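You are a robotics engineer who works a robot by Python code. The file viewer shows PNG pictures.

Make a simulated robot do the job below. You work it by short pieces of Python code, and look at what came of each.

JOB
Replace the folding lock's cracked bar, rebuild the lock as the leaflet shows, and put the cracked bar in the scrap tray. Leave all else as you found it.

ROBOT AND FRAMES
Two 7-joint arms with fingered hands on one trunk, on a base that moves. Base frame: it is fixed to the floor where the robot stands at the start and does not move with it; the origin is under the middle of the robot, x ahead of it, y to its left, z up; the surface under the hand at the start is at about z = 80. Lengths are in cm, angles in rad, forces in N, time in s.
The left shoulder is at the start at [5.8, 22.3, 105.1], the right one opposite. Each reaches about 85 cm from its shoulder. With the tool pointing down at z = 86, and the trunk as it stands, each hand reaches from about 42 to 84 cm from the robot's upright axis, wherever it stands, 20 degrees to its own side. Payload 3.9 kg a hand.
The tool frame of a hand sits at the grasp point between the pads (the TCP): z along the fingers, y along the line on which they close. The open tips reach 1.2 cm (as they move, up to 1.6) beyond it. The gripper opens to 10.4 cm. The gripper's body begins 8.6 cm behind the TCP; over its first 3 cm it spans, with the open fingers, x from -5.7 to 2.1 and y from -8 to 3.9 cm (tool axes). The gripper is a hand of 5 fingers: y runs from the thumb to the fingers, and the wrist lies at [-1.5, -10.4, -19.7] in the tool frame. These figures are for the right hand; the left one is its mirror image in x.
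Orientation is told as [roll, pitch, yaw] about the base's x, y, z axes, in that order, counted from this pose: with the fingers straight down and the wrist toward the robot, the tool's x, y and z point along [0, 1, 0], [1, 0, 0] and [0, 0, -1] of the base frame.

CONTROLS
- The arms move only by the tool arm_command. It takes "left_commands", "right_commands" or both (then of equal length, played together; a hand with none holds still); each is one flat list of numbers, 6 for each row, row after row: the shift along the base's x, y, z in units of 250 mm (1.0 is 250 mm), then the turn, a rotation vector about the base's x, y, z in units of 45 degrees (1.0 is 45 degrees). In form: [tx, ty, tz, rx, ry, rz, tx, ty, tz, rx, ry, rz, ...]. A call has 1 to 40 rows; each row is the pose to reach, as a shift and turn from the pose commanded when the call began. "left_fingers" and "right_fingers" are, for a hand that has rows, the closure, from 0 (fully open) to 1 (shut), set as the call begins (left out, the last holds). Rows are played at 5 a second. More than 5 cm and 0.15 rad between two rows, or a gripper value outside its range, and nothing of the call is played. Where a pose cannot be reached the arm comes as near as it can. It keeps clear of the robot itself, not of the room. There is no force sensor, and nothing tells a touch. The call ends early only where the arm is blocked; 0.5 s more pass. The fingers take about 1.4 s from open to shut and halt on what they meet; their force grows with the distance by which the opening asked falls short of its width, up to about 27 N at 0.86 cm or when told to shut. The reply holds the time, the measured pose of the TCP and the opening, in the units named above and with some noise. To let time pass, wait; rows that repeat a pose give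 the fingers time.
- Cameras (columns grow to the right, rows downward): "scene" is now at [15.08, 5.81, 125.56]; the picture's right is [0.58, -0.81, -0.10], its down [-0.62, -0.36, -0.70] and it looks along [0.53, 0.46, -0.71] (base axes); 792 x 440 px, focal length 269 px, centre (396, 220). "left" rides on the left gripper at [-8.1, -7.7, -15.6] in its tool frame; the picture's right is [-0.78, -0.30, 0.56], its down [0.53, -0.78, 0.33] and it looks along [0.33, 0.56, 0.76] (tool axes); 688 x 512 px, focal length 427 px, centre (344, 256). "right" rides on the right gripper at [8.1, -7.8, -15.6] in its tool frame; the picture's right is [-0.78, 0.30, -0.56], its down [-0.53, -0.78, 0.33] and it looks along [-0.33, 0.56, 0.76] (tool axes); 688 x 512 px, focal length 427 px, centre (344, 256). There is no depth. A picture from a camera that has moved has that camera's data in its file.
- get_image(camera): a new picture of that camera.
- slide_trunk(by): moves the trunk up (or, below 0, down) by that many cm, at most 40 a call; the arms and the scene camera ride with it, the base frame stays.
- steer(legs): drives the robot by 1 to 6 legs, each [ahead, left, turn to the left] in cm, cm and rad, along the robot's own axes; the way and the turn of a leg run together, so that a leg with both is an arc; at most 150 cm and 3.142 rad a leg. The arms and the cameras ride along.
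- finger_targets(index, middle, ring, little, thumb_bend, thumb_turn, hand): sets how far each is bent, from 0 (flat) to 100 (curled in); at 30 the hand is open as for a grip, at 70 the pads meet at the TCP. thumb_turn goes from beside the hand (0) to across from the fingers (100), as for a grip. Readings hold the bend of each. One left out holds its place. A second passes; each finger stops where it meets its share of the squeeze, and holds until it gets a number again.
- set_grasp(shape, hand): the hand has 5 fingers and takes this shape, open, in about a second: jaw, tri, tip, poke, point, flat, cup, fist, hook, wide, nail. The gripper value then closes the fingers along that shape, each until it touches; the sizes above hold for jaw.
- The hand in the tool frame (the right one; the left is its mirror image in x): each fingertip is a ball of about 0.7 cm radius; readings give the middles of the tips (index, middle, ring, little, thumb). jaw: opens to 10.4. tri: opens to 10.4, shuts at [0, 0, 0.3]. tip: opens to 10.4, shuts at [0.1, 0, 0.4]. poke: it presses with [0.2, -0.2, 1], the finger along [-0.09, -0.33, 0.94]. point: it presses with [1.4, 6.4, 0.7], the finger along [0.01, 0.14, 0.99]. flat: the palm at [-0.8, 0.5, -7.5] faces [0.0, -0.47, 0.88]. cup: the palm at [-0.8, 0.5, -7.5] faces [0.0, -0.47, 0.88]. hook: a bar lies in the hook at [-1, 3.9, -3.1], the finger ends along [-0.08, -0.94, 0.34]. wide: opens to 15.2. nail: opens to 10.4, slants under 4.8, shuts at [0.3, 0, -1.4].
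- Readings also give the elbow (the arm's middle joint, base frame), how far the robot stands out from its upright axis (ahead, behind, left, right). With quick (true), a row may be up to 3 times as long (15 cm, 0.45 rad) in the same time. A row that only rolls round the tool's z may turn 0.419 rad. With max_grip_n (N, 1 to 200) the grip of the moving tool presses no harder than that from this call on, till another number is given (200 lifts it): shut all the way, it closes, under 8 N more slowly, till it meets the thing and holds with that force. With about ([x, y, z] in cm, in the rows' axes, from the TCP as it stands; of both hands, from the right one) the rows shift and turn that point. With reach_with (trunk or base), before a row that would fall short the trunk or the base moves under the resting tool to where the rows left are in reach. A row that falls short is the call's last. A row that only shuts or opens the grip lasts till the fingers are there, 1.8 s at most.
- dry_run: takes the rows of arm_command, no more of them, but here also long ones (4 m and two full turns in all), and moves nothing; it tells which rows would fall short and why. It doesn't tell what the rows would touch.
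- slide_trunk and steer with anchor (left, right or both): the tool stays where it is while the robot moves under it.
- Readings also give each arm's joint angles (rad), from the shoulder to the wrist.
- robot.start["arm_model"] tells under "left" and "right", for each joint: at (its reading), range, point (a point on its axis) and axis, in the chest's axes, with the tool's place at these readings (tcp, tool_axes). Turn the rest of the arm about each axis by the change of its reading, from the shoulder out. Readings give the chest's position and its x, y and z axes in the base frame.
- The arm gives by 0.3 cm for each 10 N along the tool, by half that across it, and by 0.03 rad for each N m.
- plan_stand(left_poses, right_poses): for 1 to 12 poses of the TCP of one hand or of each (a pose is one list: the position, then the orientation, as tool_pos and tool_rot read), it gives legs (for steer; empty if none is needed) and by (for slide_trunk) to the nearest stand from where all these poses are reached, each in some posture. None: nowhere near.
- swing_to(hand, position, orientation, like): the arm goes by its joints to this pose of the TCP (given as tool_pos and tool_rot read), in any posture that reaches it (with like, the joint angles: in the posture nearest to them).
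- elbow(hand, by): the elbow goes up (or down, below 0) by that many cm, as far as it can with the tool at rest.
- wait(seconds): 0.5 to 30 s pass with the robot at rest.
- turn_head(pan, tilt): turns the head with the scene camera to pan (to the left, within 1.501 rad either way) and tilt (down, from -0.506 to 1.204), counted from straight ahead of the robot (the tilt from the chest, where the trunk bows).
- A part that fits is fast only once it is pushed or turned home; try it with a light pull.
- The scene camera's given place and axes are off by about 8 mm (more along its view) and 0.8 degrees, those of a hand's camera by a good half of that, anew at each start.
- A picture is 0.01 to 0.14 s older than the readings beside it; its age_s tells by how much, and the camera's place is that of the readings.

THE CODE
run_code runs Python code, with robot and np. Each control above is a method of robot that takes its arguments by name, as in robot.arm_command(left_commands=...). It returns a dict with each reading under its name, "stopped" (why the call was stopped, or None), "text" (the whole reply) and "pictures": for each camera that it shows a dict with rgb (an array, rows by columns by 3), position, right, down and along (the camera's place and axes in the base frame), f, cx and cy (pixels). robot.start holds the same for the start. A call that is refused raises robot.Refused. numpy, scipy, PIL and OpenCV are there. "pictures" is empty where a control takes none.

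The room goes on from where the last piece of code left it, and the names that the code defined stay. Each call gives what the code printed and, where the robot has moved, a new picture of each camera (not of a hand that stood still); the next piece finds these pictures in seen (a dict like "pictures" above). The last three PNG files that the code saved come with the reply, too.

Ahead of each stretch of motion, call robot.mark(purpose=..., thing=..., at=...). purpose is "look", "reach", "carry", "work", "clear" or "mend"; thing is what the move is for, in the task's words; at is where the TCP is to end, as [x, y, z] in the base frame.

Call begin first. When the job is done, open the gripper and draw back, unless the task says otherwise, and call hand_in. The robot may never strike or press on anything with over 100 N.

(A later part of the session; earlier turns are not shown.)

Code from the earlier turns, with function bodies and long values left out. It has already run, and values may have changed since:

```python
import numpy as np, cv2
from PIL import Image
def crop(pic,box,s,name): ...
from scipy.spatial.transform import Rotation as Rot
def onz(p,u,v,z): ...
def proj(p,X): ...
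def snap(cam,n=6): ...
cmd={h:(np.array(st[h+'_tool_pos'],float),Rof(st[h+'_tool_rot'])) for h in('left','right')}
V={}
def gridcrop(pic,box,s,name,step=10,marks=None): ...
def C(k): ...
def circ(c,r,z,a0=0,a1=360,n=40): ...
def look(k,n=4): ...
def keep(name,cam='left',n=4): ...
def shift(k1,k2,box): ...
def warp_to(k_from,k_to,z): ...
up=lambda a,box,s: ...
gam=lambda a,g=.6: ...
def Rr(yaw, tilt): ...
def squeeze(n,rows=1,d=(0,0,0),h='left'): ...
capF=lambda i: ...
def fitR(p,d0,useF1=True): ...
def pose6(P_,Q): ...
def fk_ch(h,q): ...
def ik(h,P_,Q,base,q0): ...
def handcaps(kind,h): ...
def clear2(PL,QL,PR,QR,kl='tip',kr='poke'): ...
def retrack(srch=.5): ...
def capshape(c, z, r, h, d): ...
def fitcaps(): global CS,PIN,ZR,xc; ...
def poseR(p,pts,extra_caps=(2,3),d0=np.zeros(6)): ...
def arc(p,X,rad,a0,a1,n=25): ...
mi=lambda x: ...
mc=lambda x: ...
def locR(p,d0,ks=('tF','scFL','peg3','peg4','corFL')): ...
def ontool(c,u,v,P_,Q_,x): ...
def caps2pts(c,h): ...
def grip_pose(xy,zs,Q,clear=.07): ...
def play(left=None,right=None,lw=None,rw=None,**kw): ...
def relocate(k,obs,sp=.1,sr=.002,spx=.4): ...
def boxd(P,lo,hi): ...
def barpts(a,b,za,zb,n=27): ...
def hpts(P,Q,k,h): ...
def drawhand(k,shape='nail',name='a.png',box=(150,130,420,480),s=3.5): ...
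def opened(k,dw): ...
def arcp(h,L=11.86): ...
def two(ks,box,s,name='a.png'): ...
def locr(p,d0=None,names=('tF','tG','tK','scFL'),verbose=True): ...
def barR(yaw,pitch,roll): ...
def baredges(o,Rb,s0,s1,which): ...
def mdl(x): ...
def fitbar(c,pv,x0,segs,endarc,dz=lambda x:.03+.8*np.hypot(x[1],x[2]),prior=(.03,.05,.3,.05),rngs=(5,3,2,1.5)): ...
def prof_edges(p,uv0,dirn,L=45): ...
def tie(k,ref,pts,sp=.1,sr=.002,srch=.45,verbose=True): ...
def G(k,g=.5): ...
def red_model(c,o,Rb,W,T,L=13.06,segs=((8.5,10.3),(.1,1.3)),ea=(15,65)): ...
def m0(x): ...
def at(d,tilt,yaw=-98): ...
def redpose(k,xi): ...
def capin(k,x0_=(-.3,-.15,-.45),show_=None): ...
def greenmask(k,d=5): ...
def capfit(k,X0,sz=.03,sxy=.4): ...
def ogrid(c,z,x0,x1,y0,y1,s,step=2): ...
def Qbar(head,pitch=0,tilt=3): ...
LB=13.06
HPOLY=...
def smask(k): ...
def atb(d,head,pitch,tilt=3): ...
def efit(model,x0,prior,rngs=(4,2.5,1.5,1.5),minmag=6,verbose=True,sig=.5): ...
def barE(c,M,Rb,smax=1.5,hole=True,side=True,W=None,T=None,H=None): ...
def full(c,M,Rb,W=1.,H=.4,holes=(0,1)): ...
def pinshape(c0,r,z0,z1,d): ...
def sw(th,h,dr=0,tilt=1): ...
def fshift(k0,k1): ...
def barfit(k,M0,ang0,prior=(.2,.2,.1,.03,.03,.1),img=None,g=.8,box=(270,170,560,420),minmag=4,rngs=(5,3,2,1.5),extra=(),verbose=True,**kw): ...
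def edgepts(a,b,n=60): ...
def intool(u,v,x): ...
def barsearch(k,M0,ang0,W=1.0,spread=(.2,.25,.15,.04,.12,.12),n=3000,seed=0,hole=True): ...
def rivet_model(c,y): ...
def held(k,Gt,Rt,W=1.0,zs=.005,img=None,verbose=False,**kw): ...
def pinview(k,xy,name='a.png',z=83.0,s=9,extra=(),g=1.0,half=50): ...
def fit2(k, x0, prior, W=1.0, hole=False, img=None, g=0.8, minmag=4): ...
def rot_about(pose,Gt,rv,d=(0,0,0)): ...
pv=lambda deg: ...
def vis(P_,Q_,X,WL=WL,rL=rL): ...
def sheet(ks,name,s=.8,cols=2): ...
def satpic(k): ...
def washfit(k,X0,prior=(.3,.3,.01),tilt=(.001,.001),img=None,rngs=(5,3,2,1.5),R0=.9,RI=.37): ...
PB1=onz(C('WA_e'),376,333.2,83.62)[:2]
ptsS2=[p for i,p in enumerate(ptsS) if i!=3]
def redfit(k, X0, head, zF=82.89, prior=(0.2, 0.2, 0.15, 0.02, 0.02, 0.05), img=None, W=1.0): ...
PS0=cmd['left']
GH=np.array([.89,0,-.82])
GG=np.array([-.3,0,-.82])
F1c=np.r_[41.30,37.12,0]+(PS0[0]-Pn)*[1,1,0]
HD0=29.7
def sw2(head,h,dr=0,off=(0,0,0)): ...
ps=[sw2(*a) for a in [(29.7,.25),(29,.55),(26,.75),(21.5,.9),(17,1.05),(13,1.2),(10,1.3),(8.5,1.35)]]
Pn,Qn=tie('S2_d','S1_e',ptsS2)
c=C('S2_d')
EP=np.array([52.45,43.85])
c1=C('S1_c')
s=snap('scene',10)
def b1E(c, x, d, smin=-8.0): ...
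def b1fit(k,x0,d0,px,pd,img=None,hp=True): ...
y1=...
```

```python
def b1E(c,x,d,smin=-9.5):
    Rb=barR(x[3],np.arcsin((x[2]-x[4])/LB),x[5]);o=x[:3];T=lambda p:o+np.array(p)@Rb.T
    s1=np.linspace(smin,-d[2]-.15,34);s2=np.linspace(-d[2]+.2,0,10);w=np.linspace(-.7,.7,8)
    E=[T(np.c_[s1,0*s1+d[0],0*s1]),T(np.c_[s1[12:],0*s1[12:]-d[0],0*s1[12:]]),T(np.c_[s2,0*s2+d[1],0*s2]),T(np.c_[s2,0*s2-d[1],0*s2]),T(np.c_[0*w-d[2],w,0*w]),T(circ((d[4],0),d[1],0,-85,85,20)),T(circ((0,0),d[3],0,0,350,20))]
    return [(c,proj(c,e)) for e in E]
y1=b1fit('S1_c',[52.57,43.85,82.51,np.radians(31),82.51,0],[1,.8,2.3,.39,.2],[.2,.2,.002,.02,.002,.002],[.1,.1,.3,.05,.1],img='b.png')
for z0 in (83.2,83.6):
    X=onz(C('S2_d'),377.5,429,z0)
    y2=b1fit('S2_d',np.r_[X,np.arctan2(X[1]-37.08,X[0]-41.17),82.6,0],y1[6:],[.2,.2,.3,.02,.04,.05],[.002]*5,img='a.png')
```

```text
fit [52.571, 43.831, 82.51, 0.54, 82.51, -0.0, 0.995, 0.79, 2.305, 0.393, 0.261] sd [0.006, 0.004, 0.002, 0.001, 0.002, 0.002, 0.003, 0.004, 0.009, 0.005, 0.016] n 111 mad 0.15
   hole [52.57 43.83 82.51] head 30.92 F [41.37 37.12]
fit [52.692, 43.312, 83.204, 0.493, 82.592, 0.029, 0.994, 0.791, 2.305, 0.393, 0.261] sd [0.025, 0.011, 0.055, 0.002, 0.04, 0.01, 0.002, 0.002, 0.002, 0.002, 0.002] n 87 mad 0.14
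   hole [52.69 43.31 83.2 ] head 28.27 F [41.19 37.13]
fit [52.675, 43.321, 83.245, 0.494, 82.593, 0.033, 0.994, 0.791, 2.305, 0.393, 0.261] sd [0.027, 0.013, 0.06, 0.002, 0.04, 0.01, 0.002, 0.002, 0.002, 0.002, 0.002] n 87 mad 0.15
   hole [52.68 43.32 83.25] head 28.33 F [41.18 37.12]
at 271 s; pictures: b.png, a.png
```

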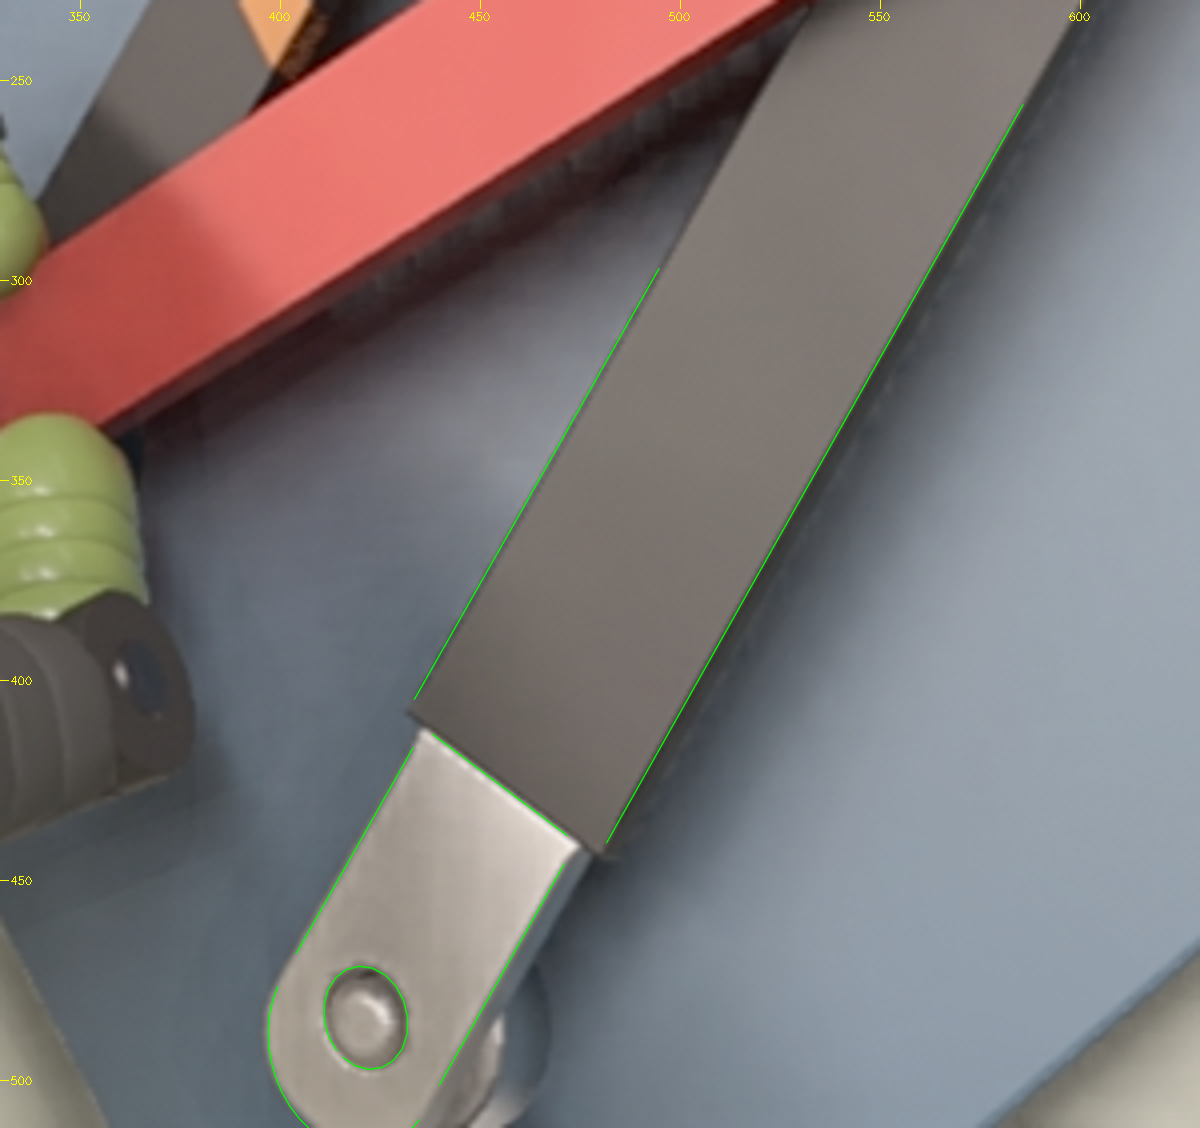

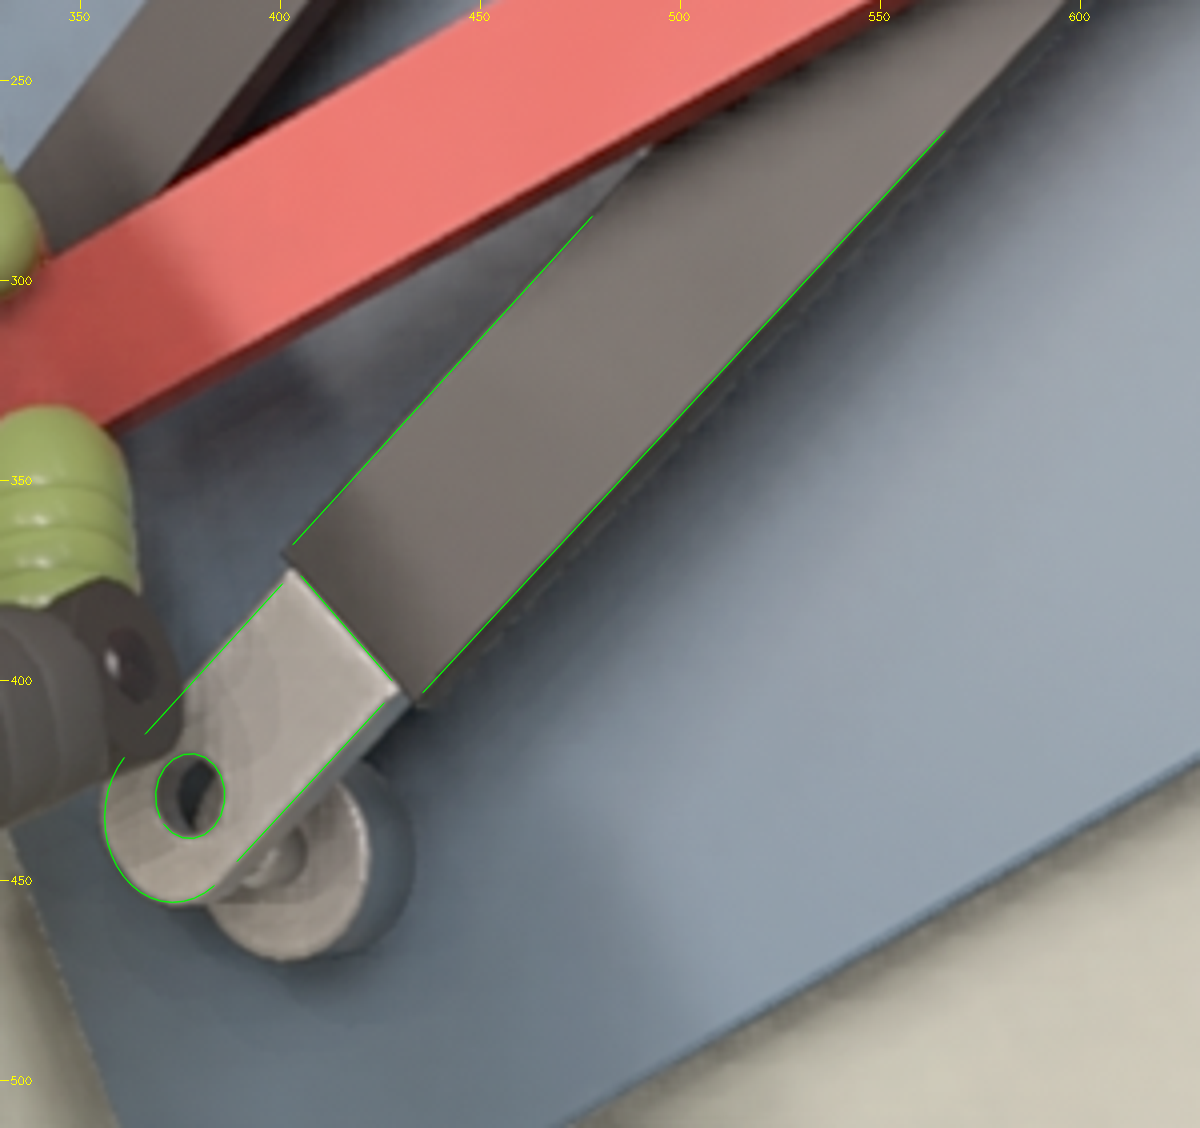

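```python
DB1=y1[6:].copy()
robot.mark(purpose='mend',thing='black end bar',at=[float(v) for v in sw2(11.1,1.3)[0]])
r=play(left=[sw2(9.8,1.33,.05),sw2(11.1,1.3,.1)])
keep('S2_e');Pn,Qn=tie('S2_e','S2_d',ptsS2+[(np.r_[52.9,44.3,81.9],.35)],verbose=False)
xr=redfit('S2_e',Pn+Qn@np.array([.95,-.02,-.73]),np.radians(11.1),zF=82.98,prior=(.2,.2,.15,.02,.05,.05))
y2=b1fit('S2_e',[52.45,43.85,83.2,np.radians(30.9),82.6,0.03],DB1,[.2,.2,.3,.02,.04,.05],[.002]*5,img='a.png')
```

```text
t 271.8 stopped None pos [53.03 39.45 83.14] err [-0.15 -0.01 -0.31] rot [0.004, -0.019, -1.38] w 1.31 tips [-0.25, 1.38, -1.31] [-0.26, -1.64, -1.55] chest [3.35, 8.11, 105.73]
S2_e [ 0.2 -0.1  0.  -0.  -0.1  0.   0.   0.2 -0.1 -0.1] tcp [53.19 39.28 83.26] err [ 0.01 -0.18 -0.18] rpy [0.0036, -0.0157, -1.3817]
fit [54.068, 39.512, 84.027, 0.189, 82.972, -0.022] sd [0.048, 0.028, 0.063, 0.003, 0.044, 0.008] n 113 mad 0.15
   hole [54.07 39.51 84.03] head 10.81 tool [ 0.91 -0.05 -0.76] F end [41.24 37.06]
fit [52.665, 43.668, 82.838, 0.527, 82.608, -0.018, 0.995, 0.79, 2.305, 0.393, 0.261] sd [0.028, 0.012, 0.064, 0.002, 0.04, 0.016, 0.002, 0.002, 0.002, 0.002, 0.002] n 51 mad 0.44
   hole [52.67 43.67 82.84] head 30.18 F [41.38 37.1 ]
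at 272 s; pictures: scene, left, a.png
```

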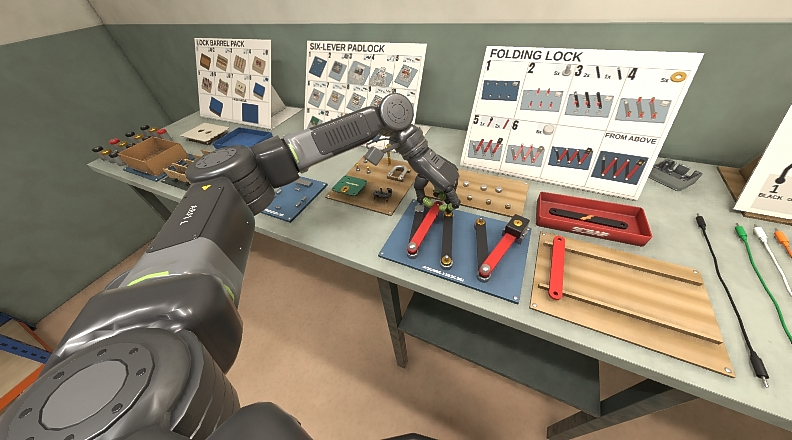

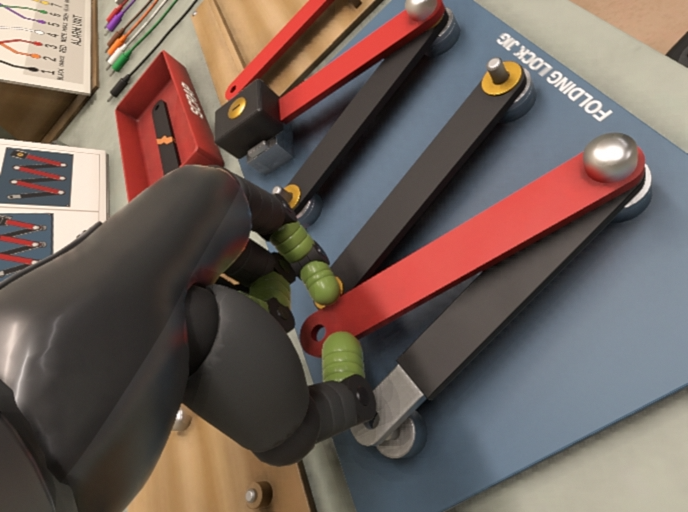

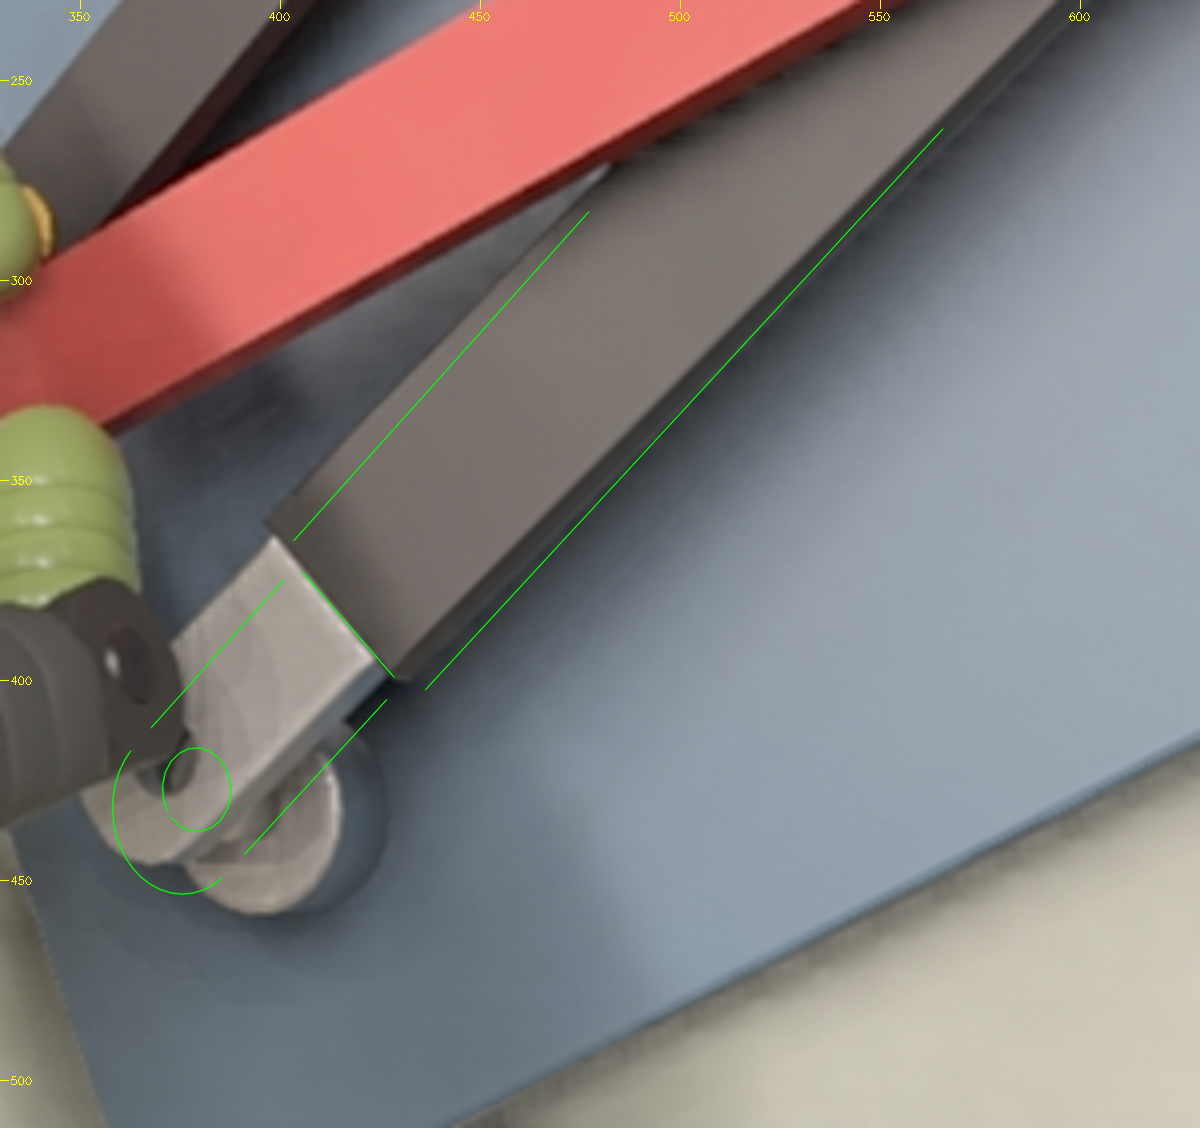

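```python
for z0 in (83.0,83.3):
    X=onz(C('S2_e'),372.5,420,z0)
    y2=b1fit('S2_e',np.r_[X,np.arctan2(X[1]-37.1,X[0]-41.28),82.6,0],DB1,[.2,.2,.3,.02,.04,.05],[.002]*5,img='a.png')
Image.fromarray(np.concatenate([up(gam(V['S2_d']['rgb'],.7),(345,380,445,480),8),up(gam(V['S2_e']['rgb'],.7),(338,368,438,468),8)],1)).save('b.png')
s=snap('scene',10);crop(s,(385,180,485,280),9,'c.png')
```

```text
fit [52.765, 43.35, 83.14, 0.496, 82.591, 0.039, 0.994, 0.791, 2.305, 0.393, 0.261] sd [0.078, 0.047, 0.194, 0.006, 0.04, 0.019, 0.002, 0.002, 0.002, 0.002, 0.002] n 75 mad 0.08
   hole [52.76 43.35 83.14] head 28.43 F [41.28 37.13]
fit [52.666, 43.408, 83.386, 0.503, 82.592, 0.058, 0.994, 0.791, 2.305, 0.393, 0.261] sd [0.078, 0.046, 0.19, 0.006, 0.04, 0.018, 0.002, 0.002, 0.002, 0.002, 0.002] n 76 mad 0.09
   hole [52.67 43.41 83.39] head 28.83 F [41.22 37.11]
at 272 s; pictures: a.png, b.png, c.png
```

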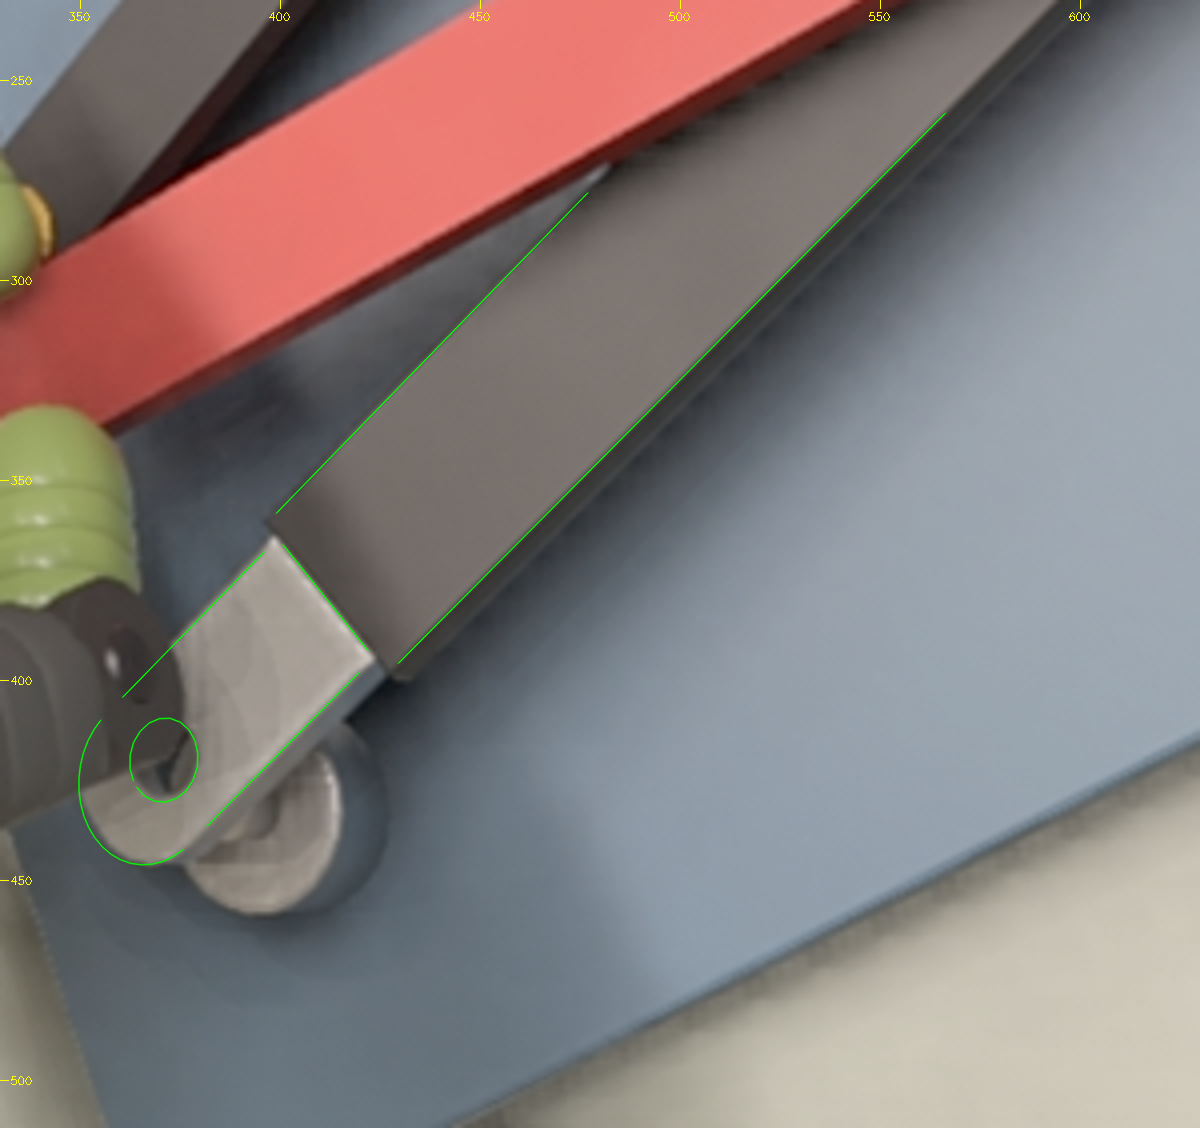

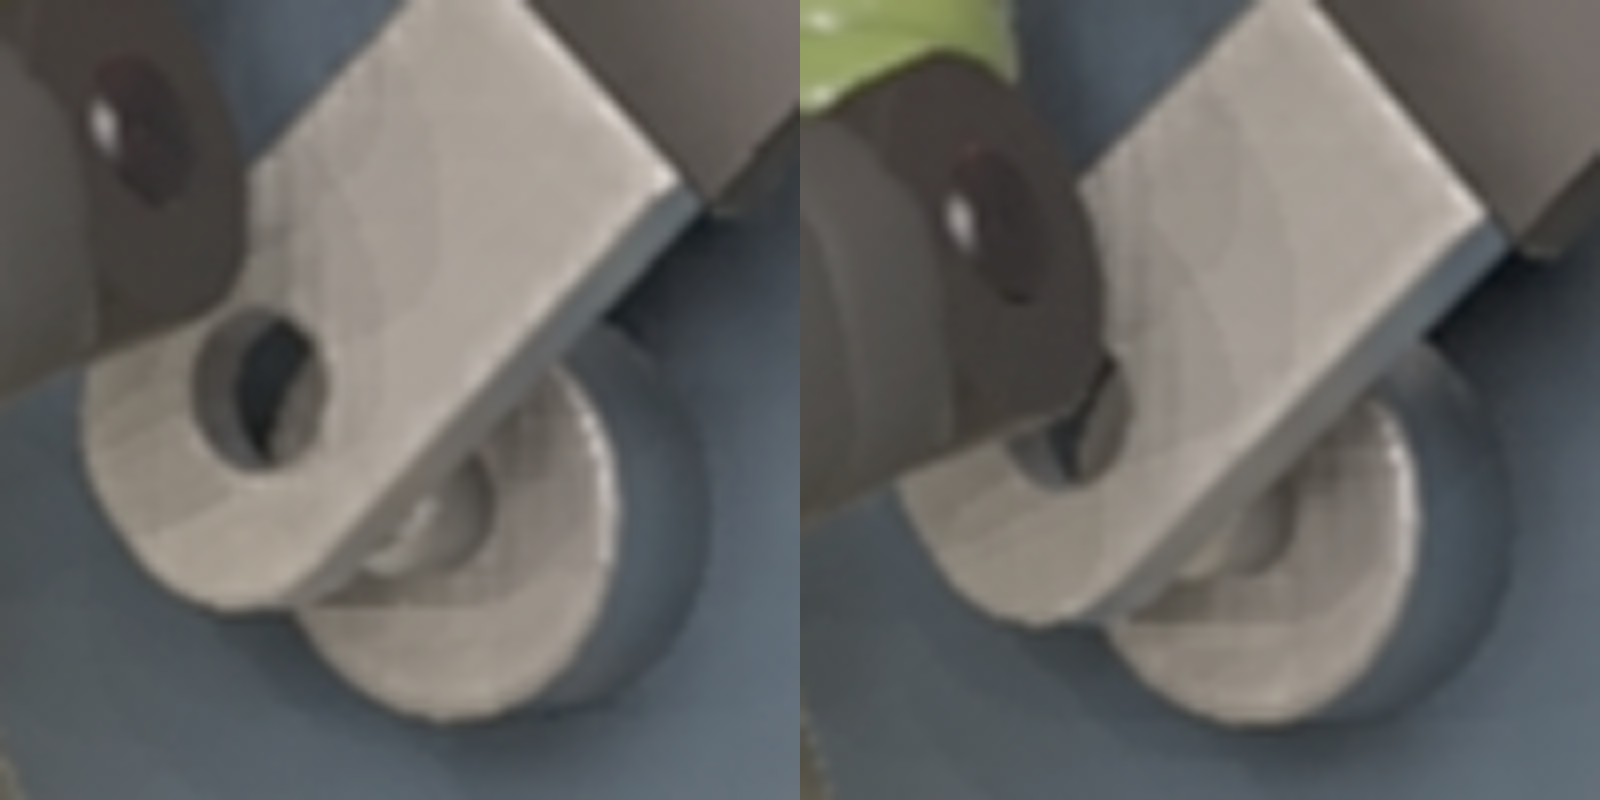

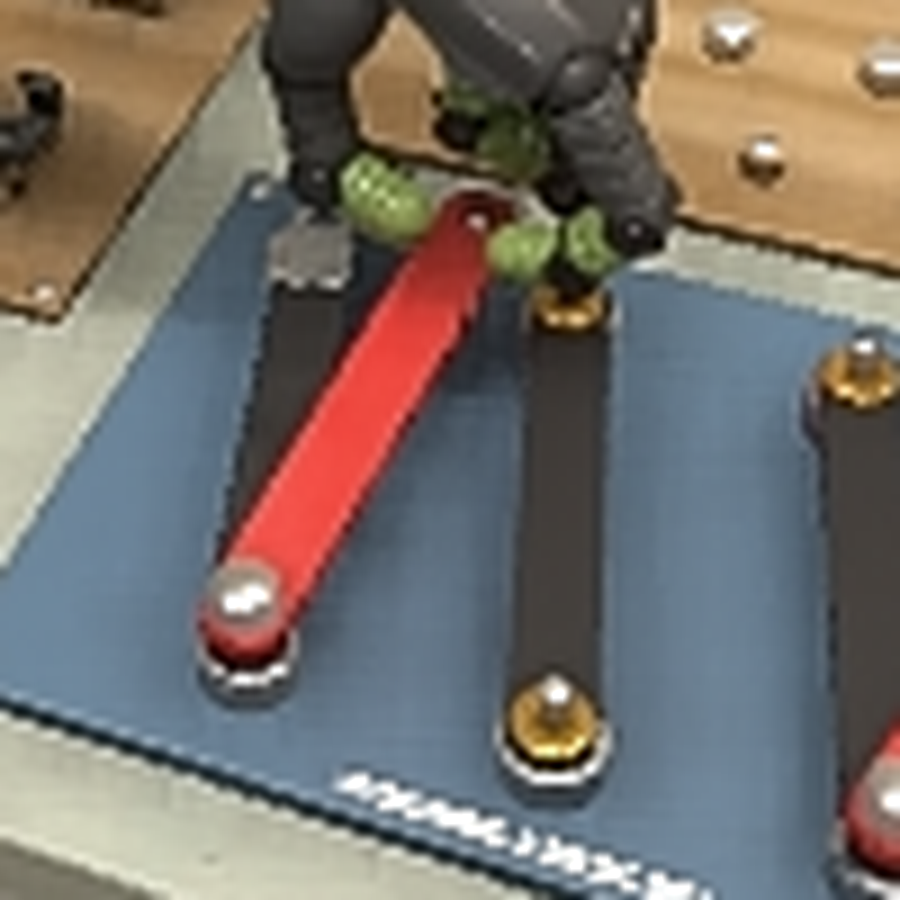

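```python
r=play(left=[sw2(11.1,1.6,.1),sw2(11.1,1.62,.1),sw2(12.4,1.62,.1),sw2(13.7,1.62,.1)])
keep('S2_f');Pn,Qn=tie('S2_f','S2_e',ptsS2,verbose=False)
xr=redfit('S2_f',Pn+Qn@np.array([.91,-.05,-.74]),np.radians(13.5),zF=83.0,prior=(.2,.2,.15,.02,.05,.05))
gridcrop(G('S2_f',.7),(330,340,450,460),7,'b.png')
```

```text
t 273.0 stopped None pos [52.92 40.   83.63] err [-0.09  0.01 -0.14] rot [0.003, -0.017, -1.335] w 1.31 tips [-0.25, 1.38, -1.31] [-0.26, -1.64, -1.55] chest [3.35, 8.12, 105.73]
S2_f [-0.1  0.  -0.   0.1  0.1  0.   0.1 -0.2] tcp [52.98 39.87 83.7 ] err [-0.03 -0.12 -0.07] rpy [0.0029, -0.0163, -1.3354]
fit [53.902, 40.103, 84.4, 0.233, 82.994, -0.038] sd [0.048, 0.026, 0.062, 0.003, 0.045, 0.008] n 112 mad 0.15
   hole [53.9 40.1 84.4] head 13.33 tool [ 0.95 -0.   -0.7 ] F end [41.19 37.09]
at 273 s; pictures: scene, left, b.png
```

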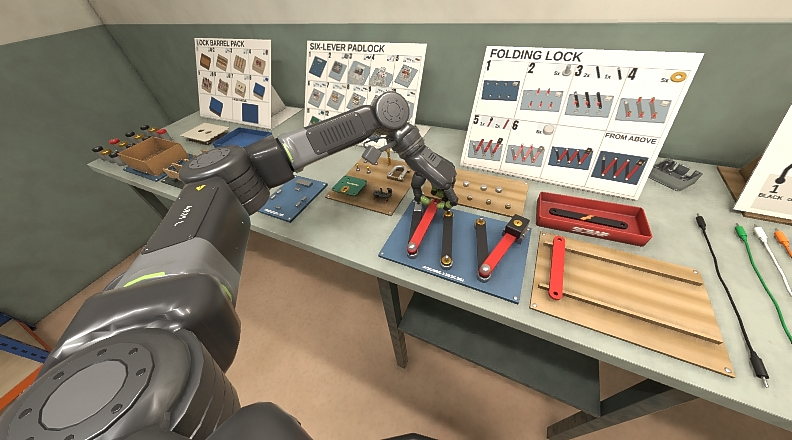

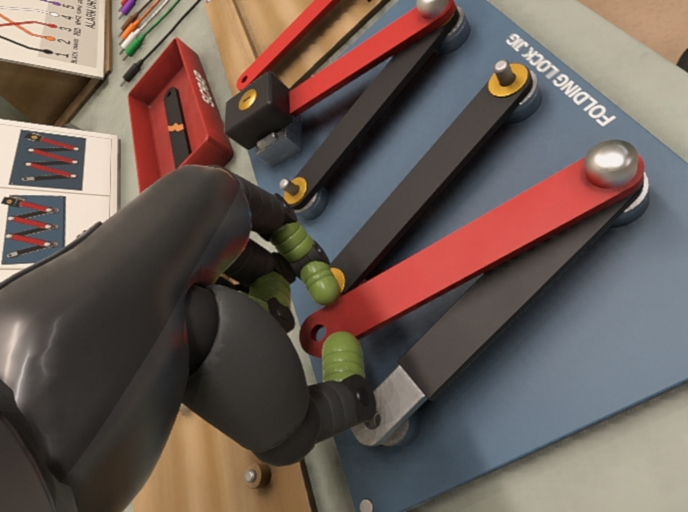

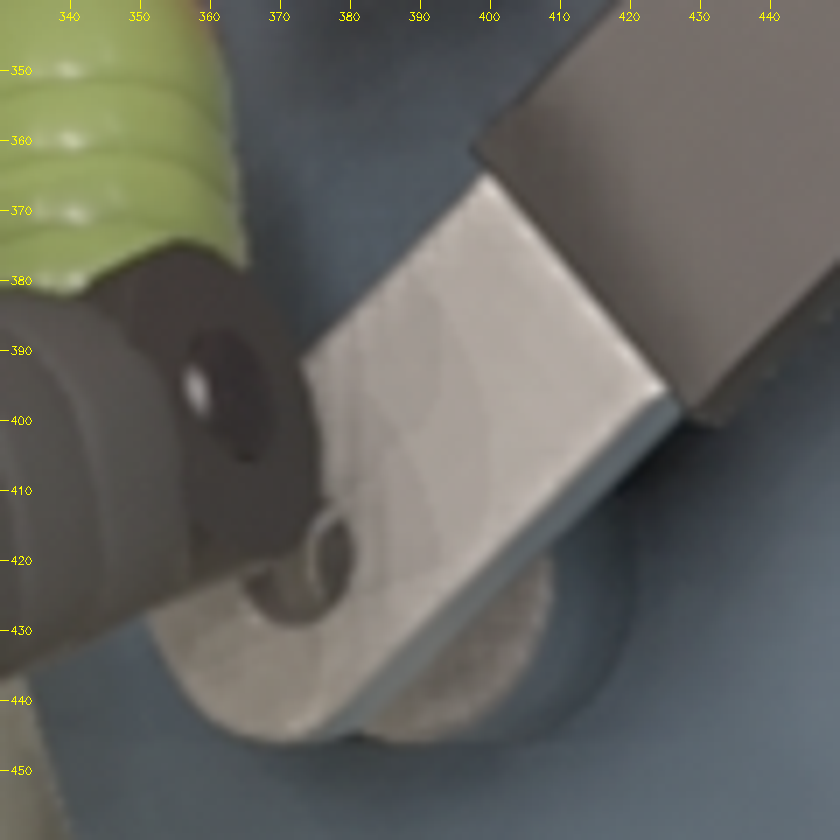

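```python
def postfit(k,xy0,a0=-20,a1=150):
    c=G(k,.7);return efit(lambda x:[(c,proj(c,circ(x[:2],x[2],82.0,a0,a1,40)))],np.r_[xy0,.98],[.2,.2,.02],rngs=(3,2,1.5),minmag=3)
for k,a in (('S2_d',(60,200)),('S2_e',(60,200)),('S2_f',(95,185))):print(k,postfit(k,(52.46,43.88),*a))
for z0 in (83.3,83.6):
    X=onz(C('S2_f'),373,420,z0)
    y2=b1fit('S2_f',np.r_[X,np.arctan2(X[1]-37.1,X[0]-41.28),82.6,0],DB1,[.2,.2,.01,.02,.04,.05],[.002]*5,img='a.png')
c=C('S2_f');gridcrop(G('S2_f',.7),(330,360,430,460),8,'b.png',marks=[(proj(c,circ((52.46,43.88),.98,82.0)),(0,255,0)),(proj(c,circ((52.46,43.88),.3,82.55)),(0,255,255))])
```

```text
fit [52.472, 43.869, 0.997] sd [0.009, 0.011, 0.011] n 40 mad 0.09
S2_d [52.47 43.87  1.  ]
fit [52.512, 43.843, 0.997] sd [0.01, 0.012, 0.011] n 40 mad 0.12
S2_e [52.51 43.84  1.  ]
fit [52.451, 43.847, 0.977] sd [0.016, 0.016, 0.018] n 36 mad 0.1
S2_f [52.45 43.85  0.98]
fit [52.46, 43.882, 83.3, 0.54, 82.594, 0.013, 0.994, 0.791, 2.305, 0.393, 0.261] sd [0.009, 0.007, 0.01, 0.002, 0.04, 0.009, 0.002, 0.002, 0.002, 0.002, 0.002] n 75 mad 0.12
   hole [52.46 43.88 83.3 ] head 30.94 F [41.26 37.17]
fit [52.336, 43.946, 83.6, 0.548, 82.593, 0.04, 0.994, 0.791, 2.305, 0.393, 0.261] sd [0.009, 0.007, 0.01, 0.002, 0.04, 0.008, 0.002, 0.002, 0.002, 0.002, 0.002] n 74 mad 0.12
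   hole [52.34 43.95 83.6 ] head 31.41 F [41.19 37.14]
at 273 s; pictures: a.png, b.png
```

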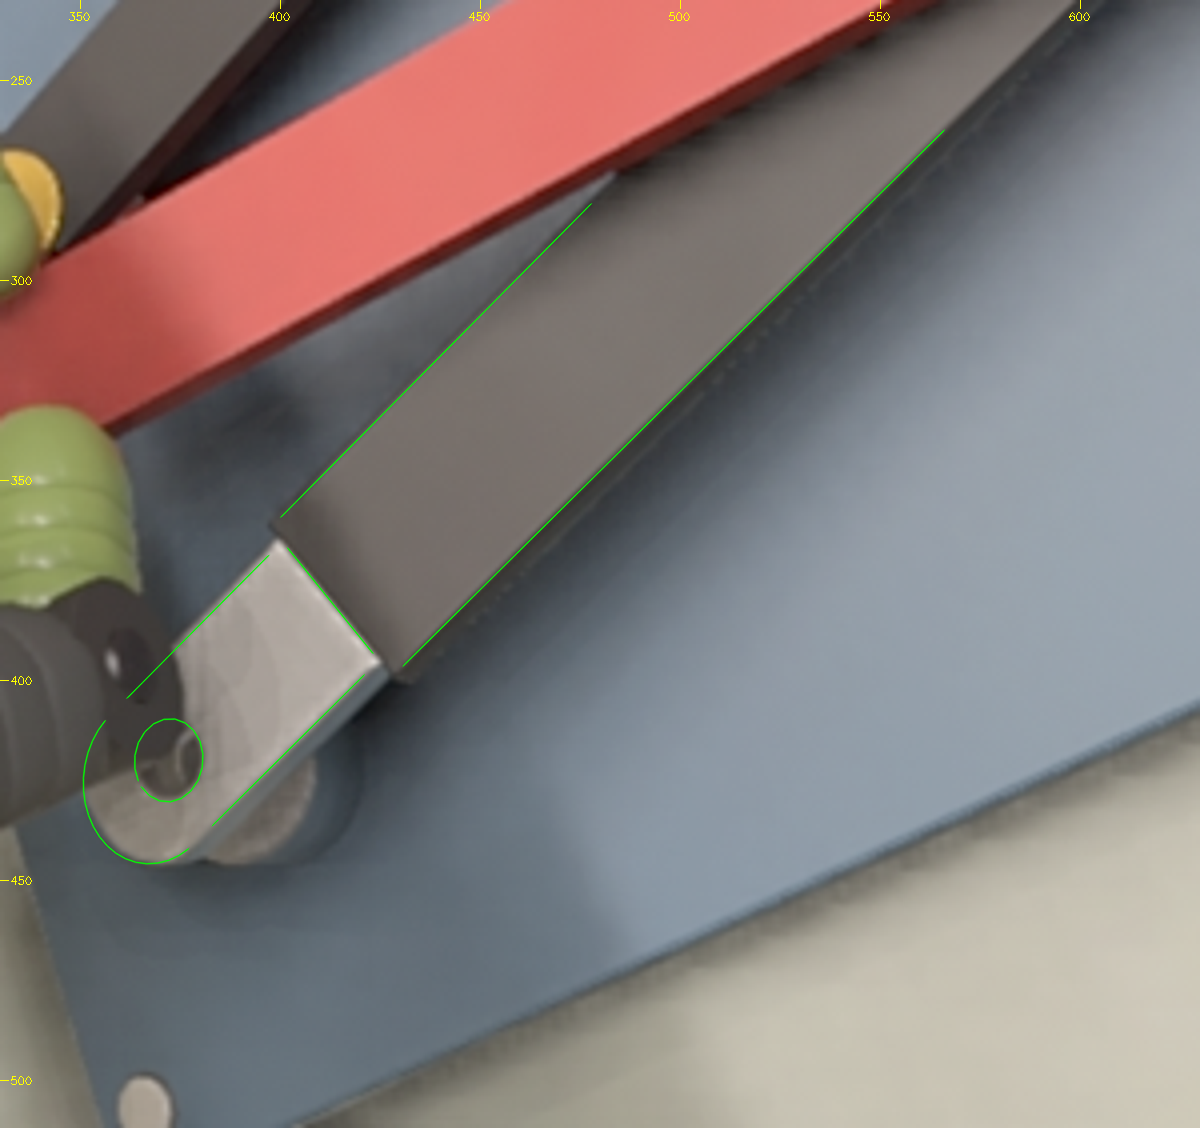

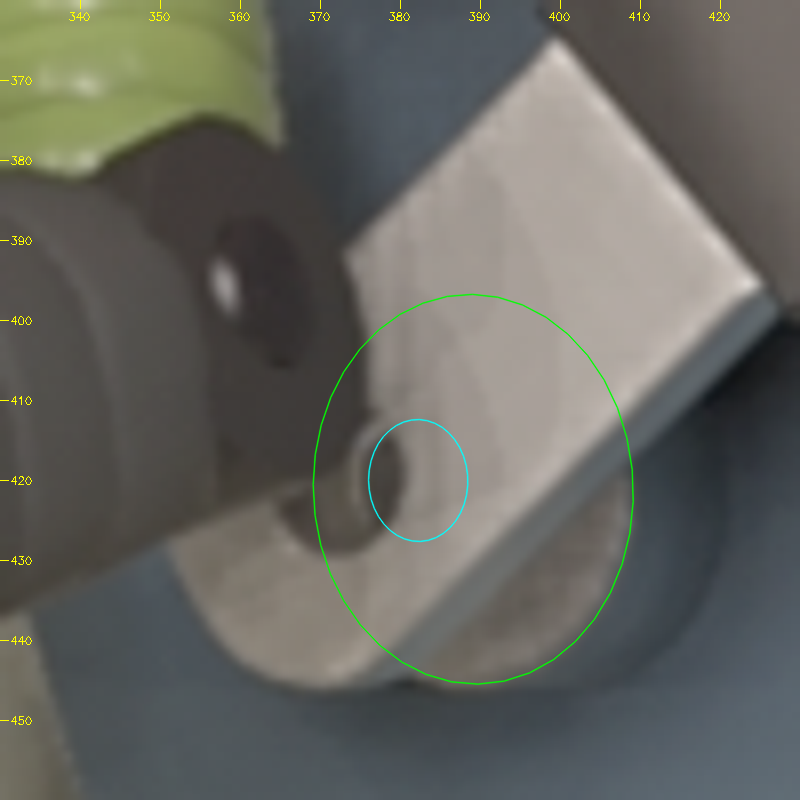

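```python
def sw3(head,h,dr=.1,roll=0,off=(0,0,0)):
    p=sw2(head,h,dr,off);a=np.radians(head);return rot_about(p,np.array([-.3,-.03,-.72]),-np.radians(roll)*np.array([np.cos(a),np.sin(a),h/12]))
r=play(left=[sw3(13.55,1.45,.1,1.2),sw3(13.55,1.25,.1,2.6),sw3(13.55,1.05,.1,4)])
keep('S2_g');Pn,Qn=tie('S2_g','S2_f',ptsS2,verbose=False)
xr=redfit('S2_g',Pn+Qn@np.array([.93,-.02,-.72]),np.radians(13.3),zF=83.0,prior=(.2,.2,.15,.02,.05,.08))
c=C('S2_g');u,v=proj(c,[52.46,43.86,82.5]).astype(int);gridcrop(G('S2_g',.7),(u-50,v-60,u+60,v+40),8,'b.png',marks=[(proj(c,circ((52.46,43.86),.98,82.0)),(0,255,0)),(proj(c,circ((52.46,43.86),.3,82.55)),(0,255,255))])
y2=b1fit('S2_g',np.r_[52.46,43.86,82.65,np.radians(31),82.6,0],DB1,[.2,.2,.2,.02,.04,.08],[.002]*5,img='a.png')
```

```text
t 274.0 stopped None pos [52.98 39.76 83.05] err [-0.14 -0.17 -0.15] rot [0.004, -0.079, -1.345] w 1.31 tips [-0.25, 1.38, -1.31] [-0.26, -1.64, -1.55] chest [3.36, 8.12, 105.73]
S2_g [-0.9 -0.  -0.2  0.1  0.3  0.1  0.1  0.5  0.5 -0.6] tcp [53.06 40.03 83.09] err [-0.07  0.11 -0.11] rpy [-0.0025, -0.0806, -1.3352]
fit [53.957, 40.32, 83.778, 0.237, 83.014, -0.096] sd [0.048, 0.029, 0.059, 0.003, 0.044, 0.008] n 112 mad 0.14
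   hole [53.96 40.32 83.78] head 13.58 tool [ 0.94 -0.01 -0.69] F end [41.26 37.25]
fit [52.456, 44.007, 82.622, 0.54, 82.594, 0.075, 0.995, 0.79, 2.305, 0.393, 0.261] sd [0.071, 0.051, 0.16, 0.007, 0.04, 0.019, 0.002, 0.002, 0.002, 0.002, 0.002] n 43 mad 0.13
   hole [52.46 44.01 82.62] head 30.95 F [41.26 37.29]
at 274 s; pictures: scene, left, b.png, a.png
```

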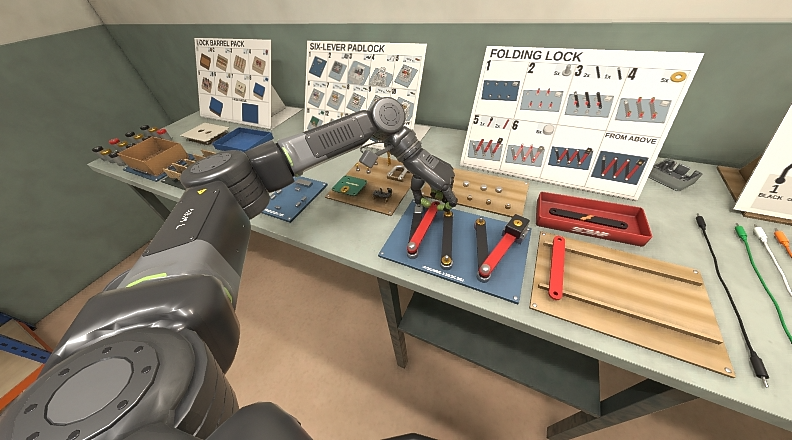

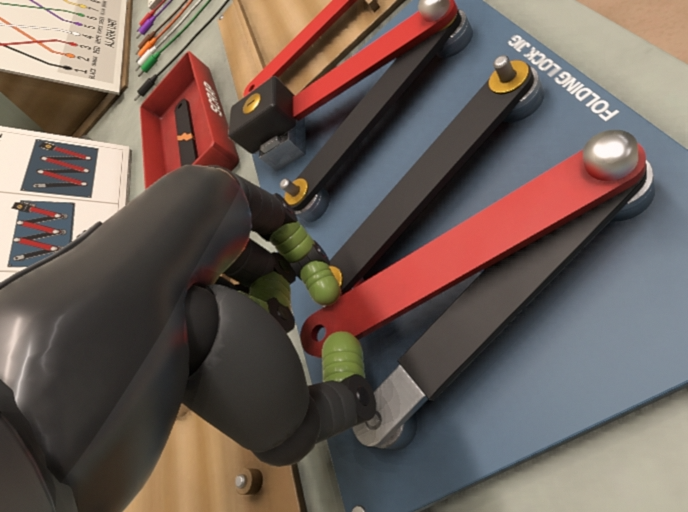

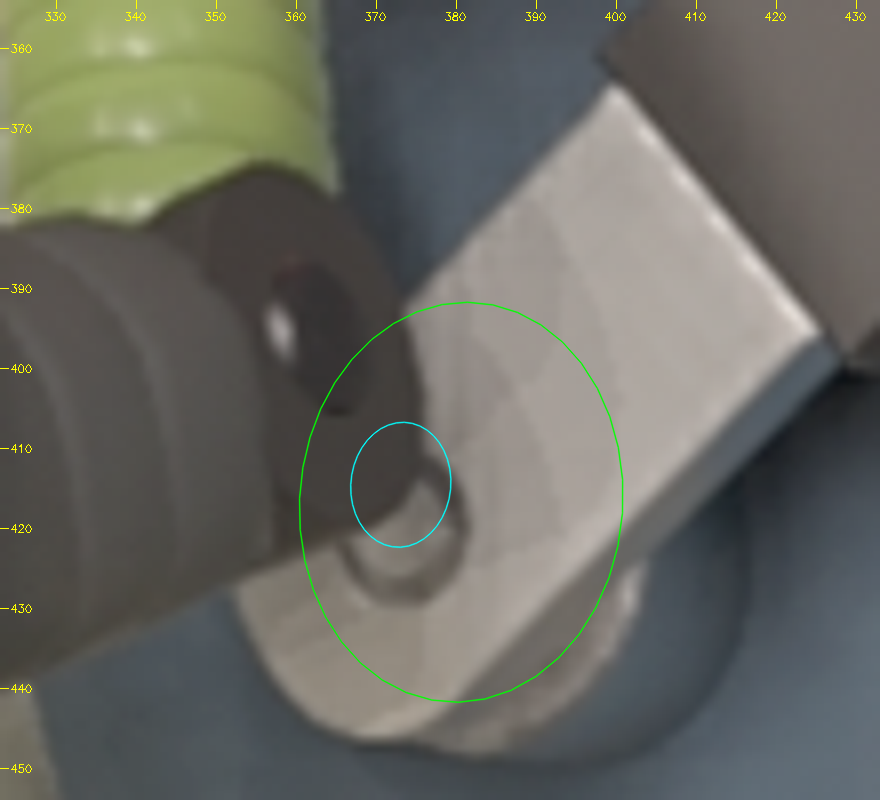

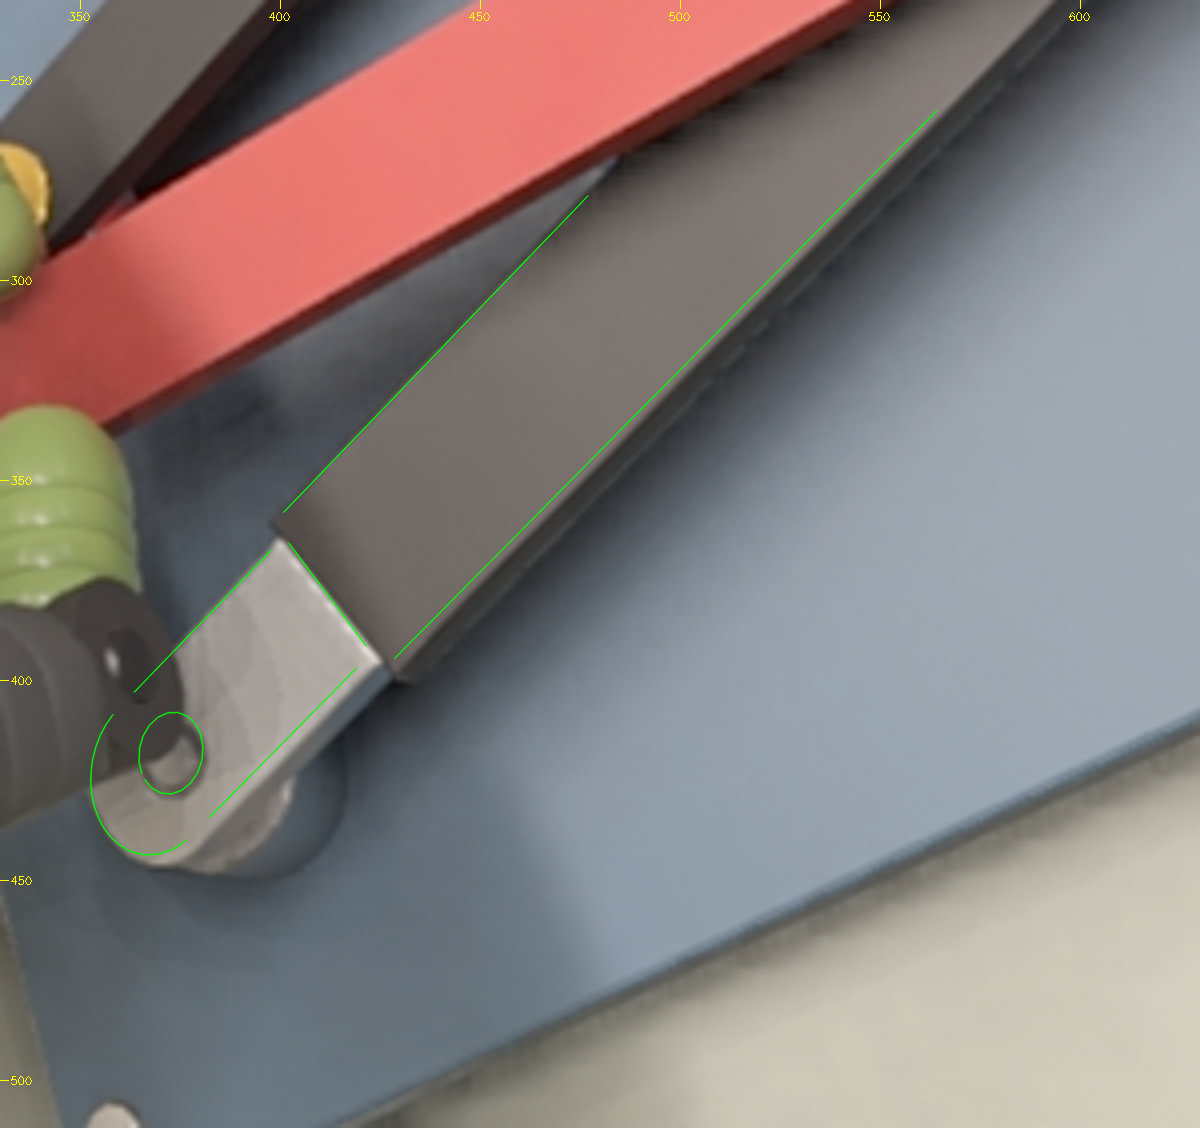

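```python
robot.mark(purpose='work',thing='red bar 1',at=[53.45,36.9,82.1])
r=play(left=[sw3(*a) for a in [(12.3,1.08,.1,4),(9.8,1.2,.1,4),(6.8,1.33,.1,4),(3.6,1.34,.1,4),(.6,1.34,.1,4),(-1.05,1.32,.1,4)]])
look('S2_h');Pn,Qn=tie('S2_h','S2_d',ptsS2)
xr=redfit('S2_h',Pn+Qn@np.array([.93,-.02,-.70]),np.radians(-1.05),zF=83.0,prior=(.2,.2,.15,.02,.05,.08))
print(PB1)
pinview('S2_h',PB1,g=.6,half=45)
```

```text
t 275.6 stopped None pos [53.46 36.78 83.21] err [ 0.06 -0.07 -0.26] rot [-0.001, -0.087, -1.598] w 1.22 tips [-0.3, 1.3, -1.29] [-0.33, -1.6, -1.46] chest [3.42, 8.06, 105.92]
S2_h feat 0 rms 0 tcp [53.46 36.81 83.21] rpy [-0.0005, -0.0866, -1.5983] err [ 0.06 -0.04 -0.26]
   [40.32 33.02 80.78] [-0.4  1.8] 0.99
   [40.82 30.85 80.78] [-0.3  1.6] 0.989
   [41.29 28.87 80.78] [-0.1  1.5] 0.948
   [62.42 40.77 81.5 ] None 0
   [43.26 30.34 83.65] [-0.5  2. ] 0.982
   [45.05 23.76 84.  ] [-0.4  1.9] 0.995
S2_h [ 0.  -0.  -0.   0.1 -0.2  0.2  0.1 -0.1  0.1 -0.2] tcp [53.4  36.74 83.25] err [-0.   -0.11 -0.22] rpy [0.0012, -0.0872, -1.5992]
fit [54.356, 36.662, 83.776, -0.024, 83.003, 0.151] sd [0.067, 0.065, 0.095, 0.005, 0.048, 0.01] n 72 mad 0.14
   hole [54.36 36.66 83.78] head -1.38 tool [ 0.96  0.1  -0.52] F end [41.3  36.98]
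[54.38 36.87]
at 276 s; pictures: scene, left, a.png
```

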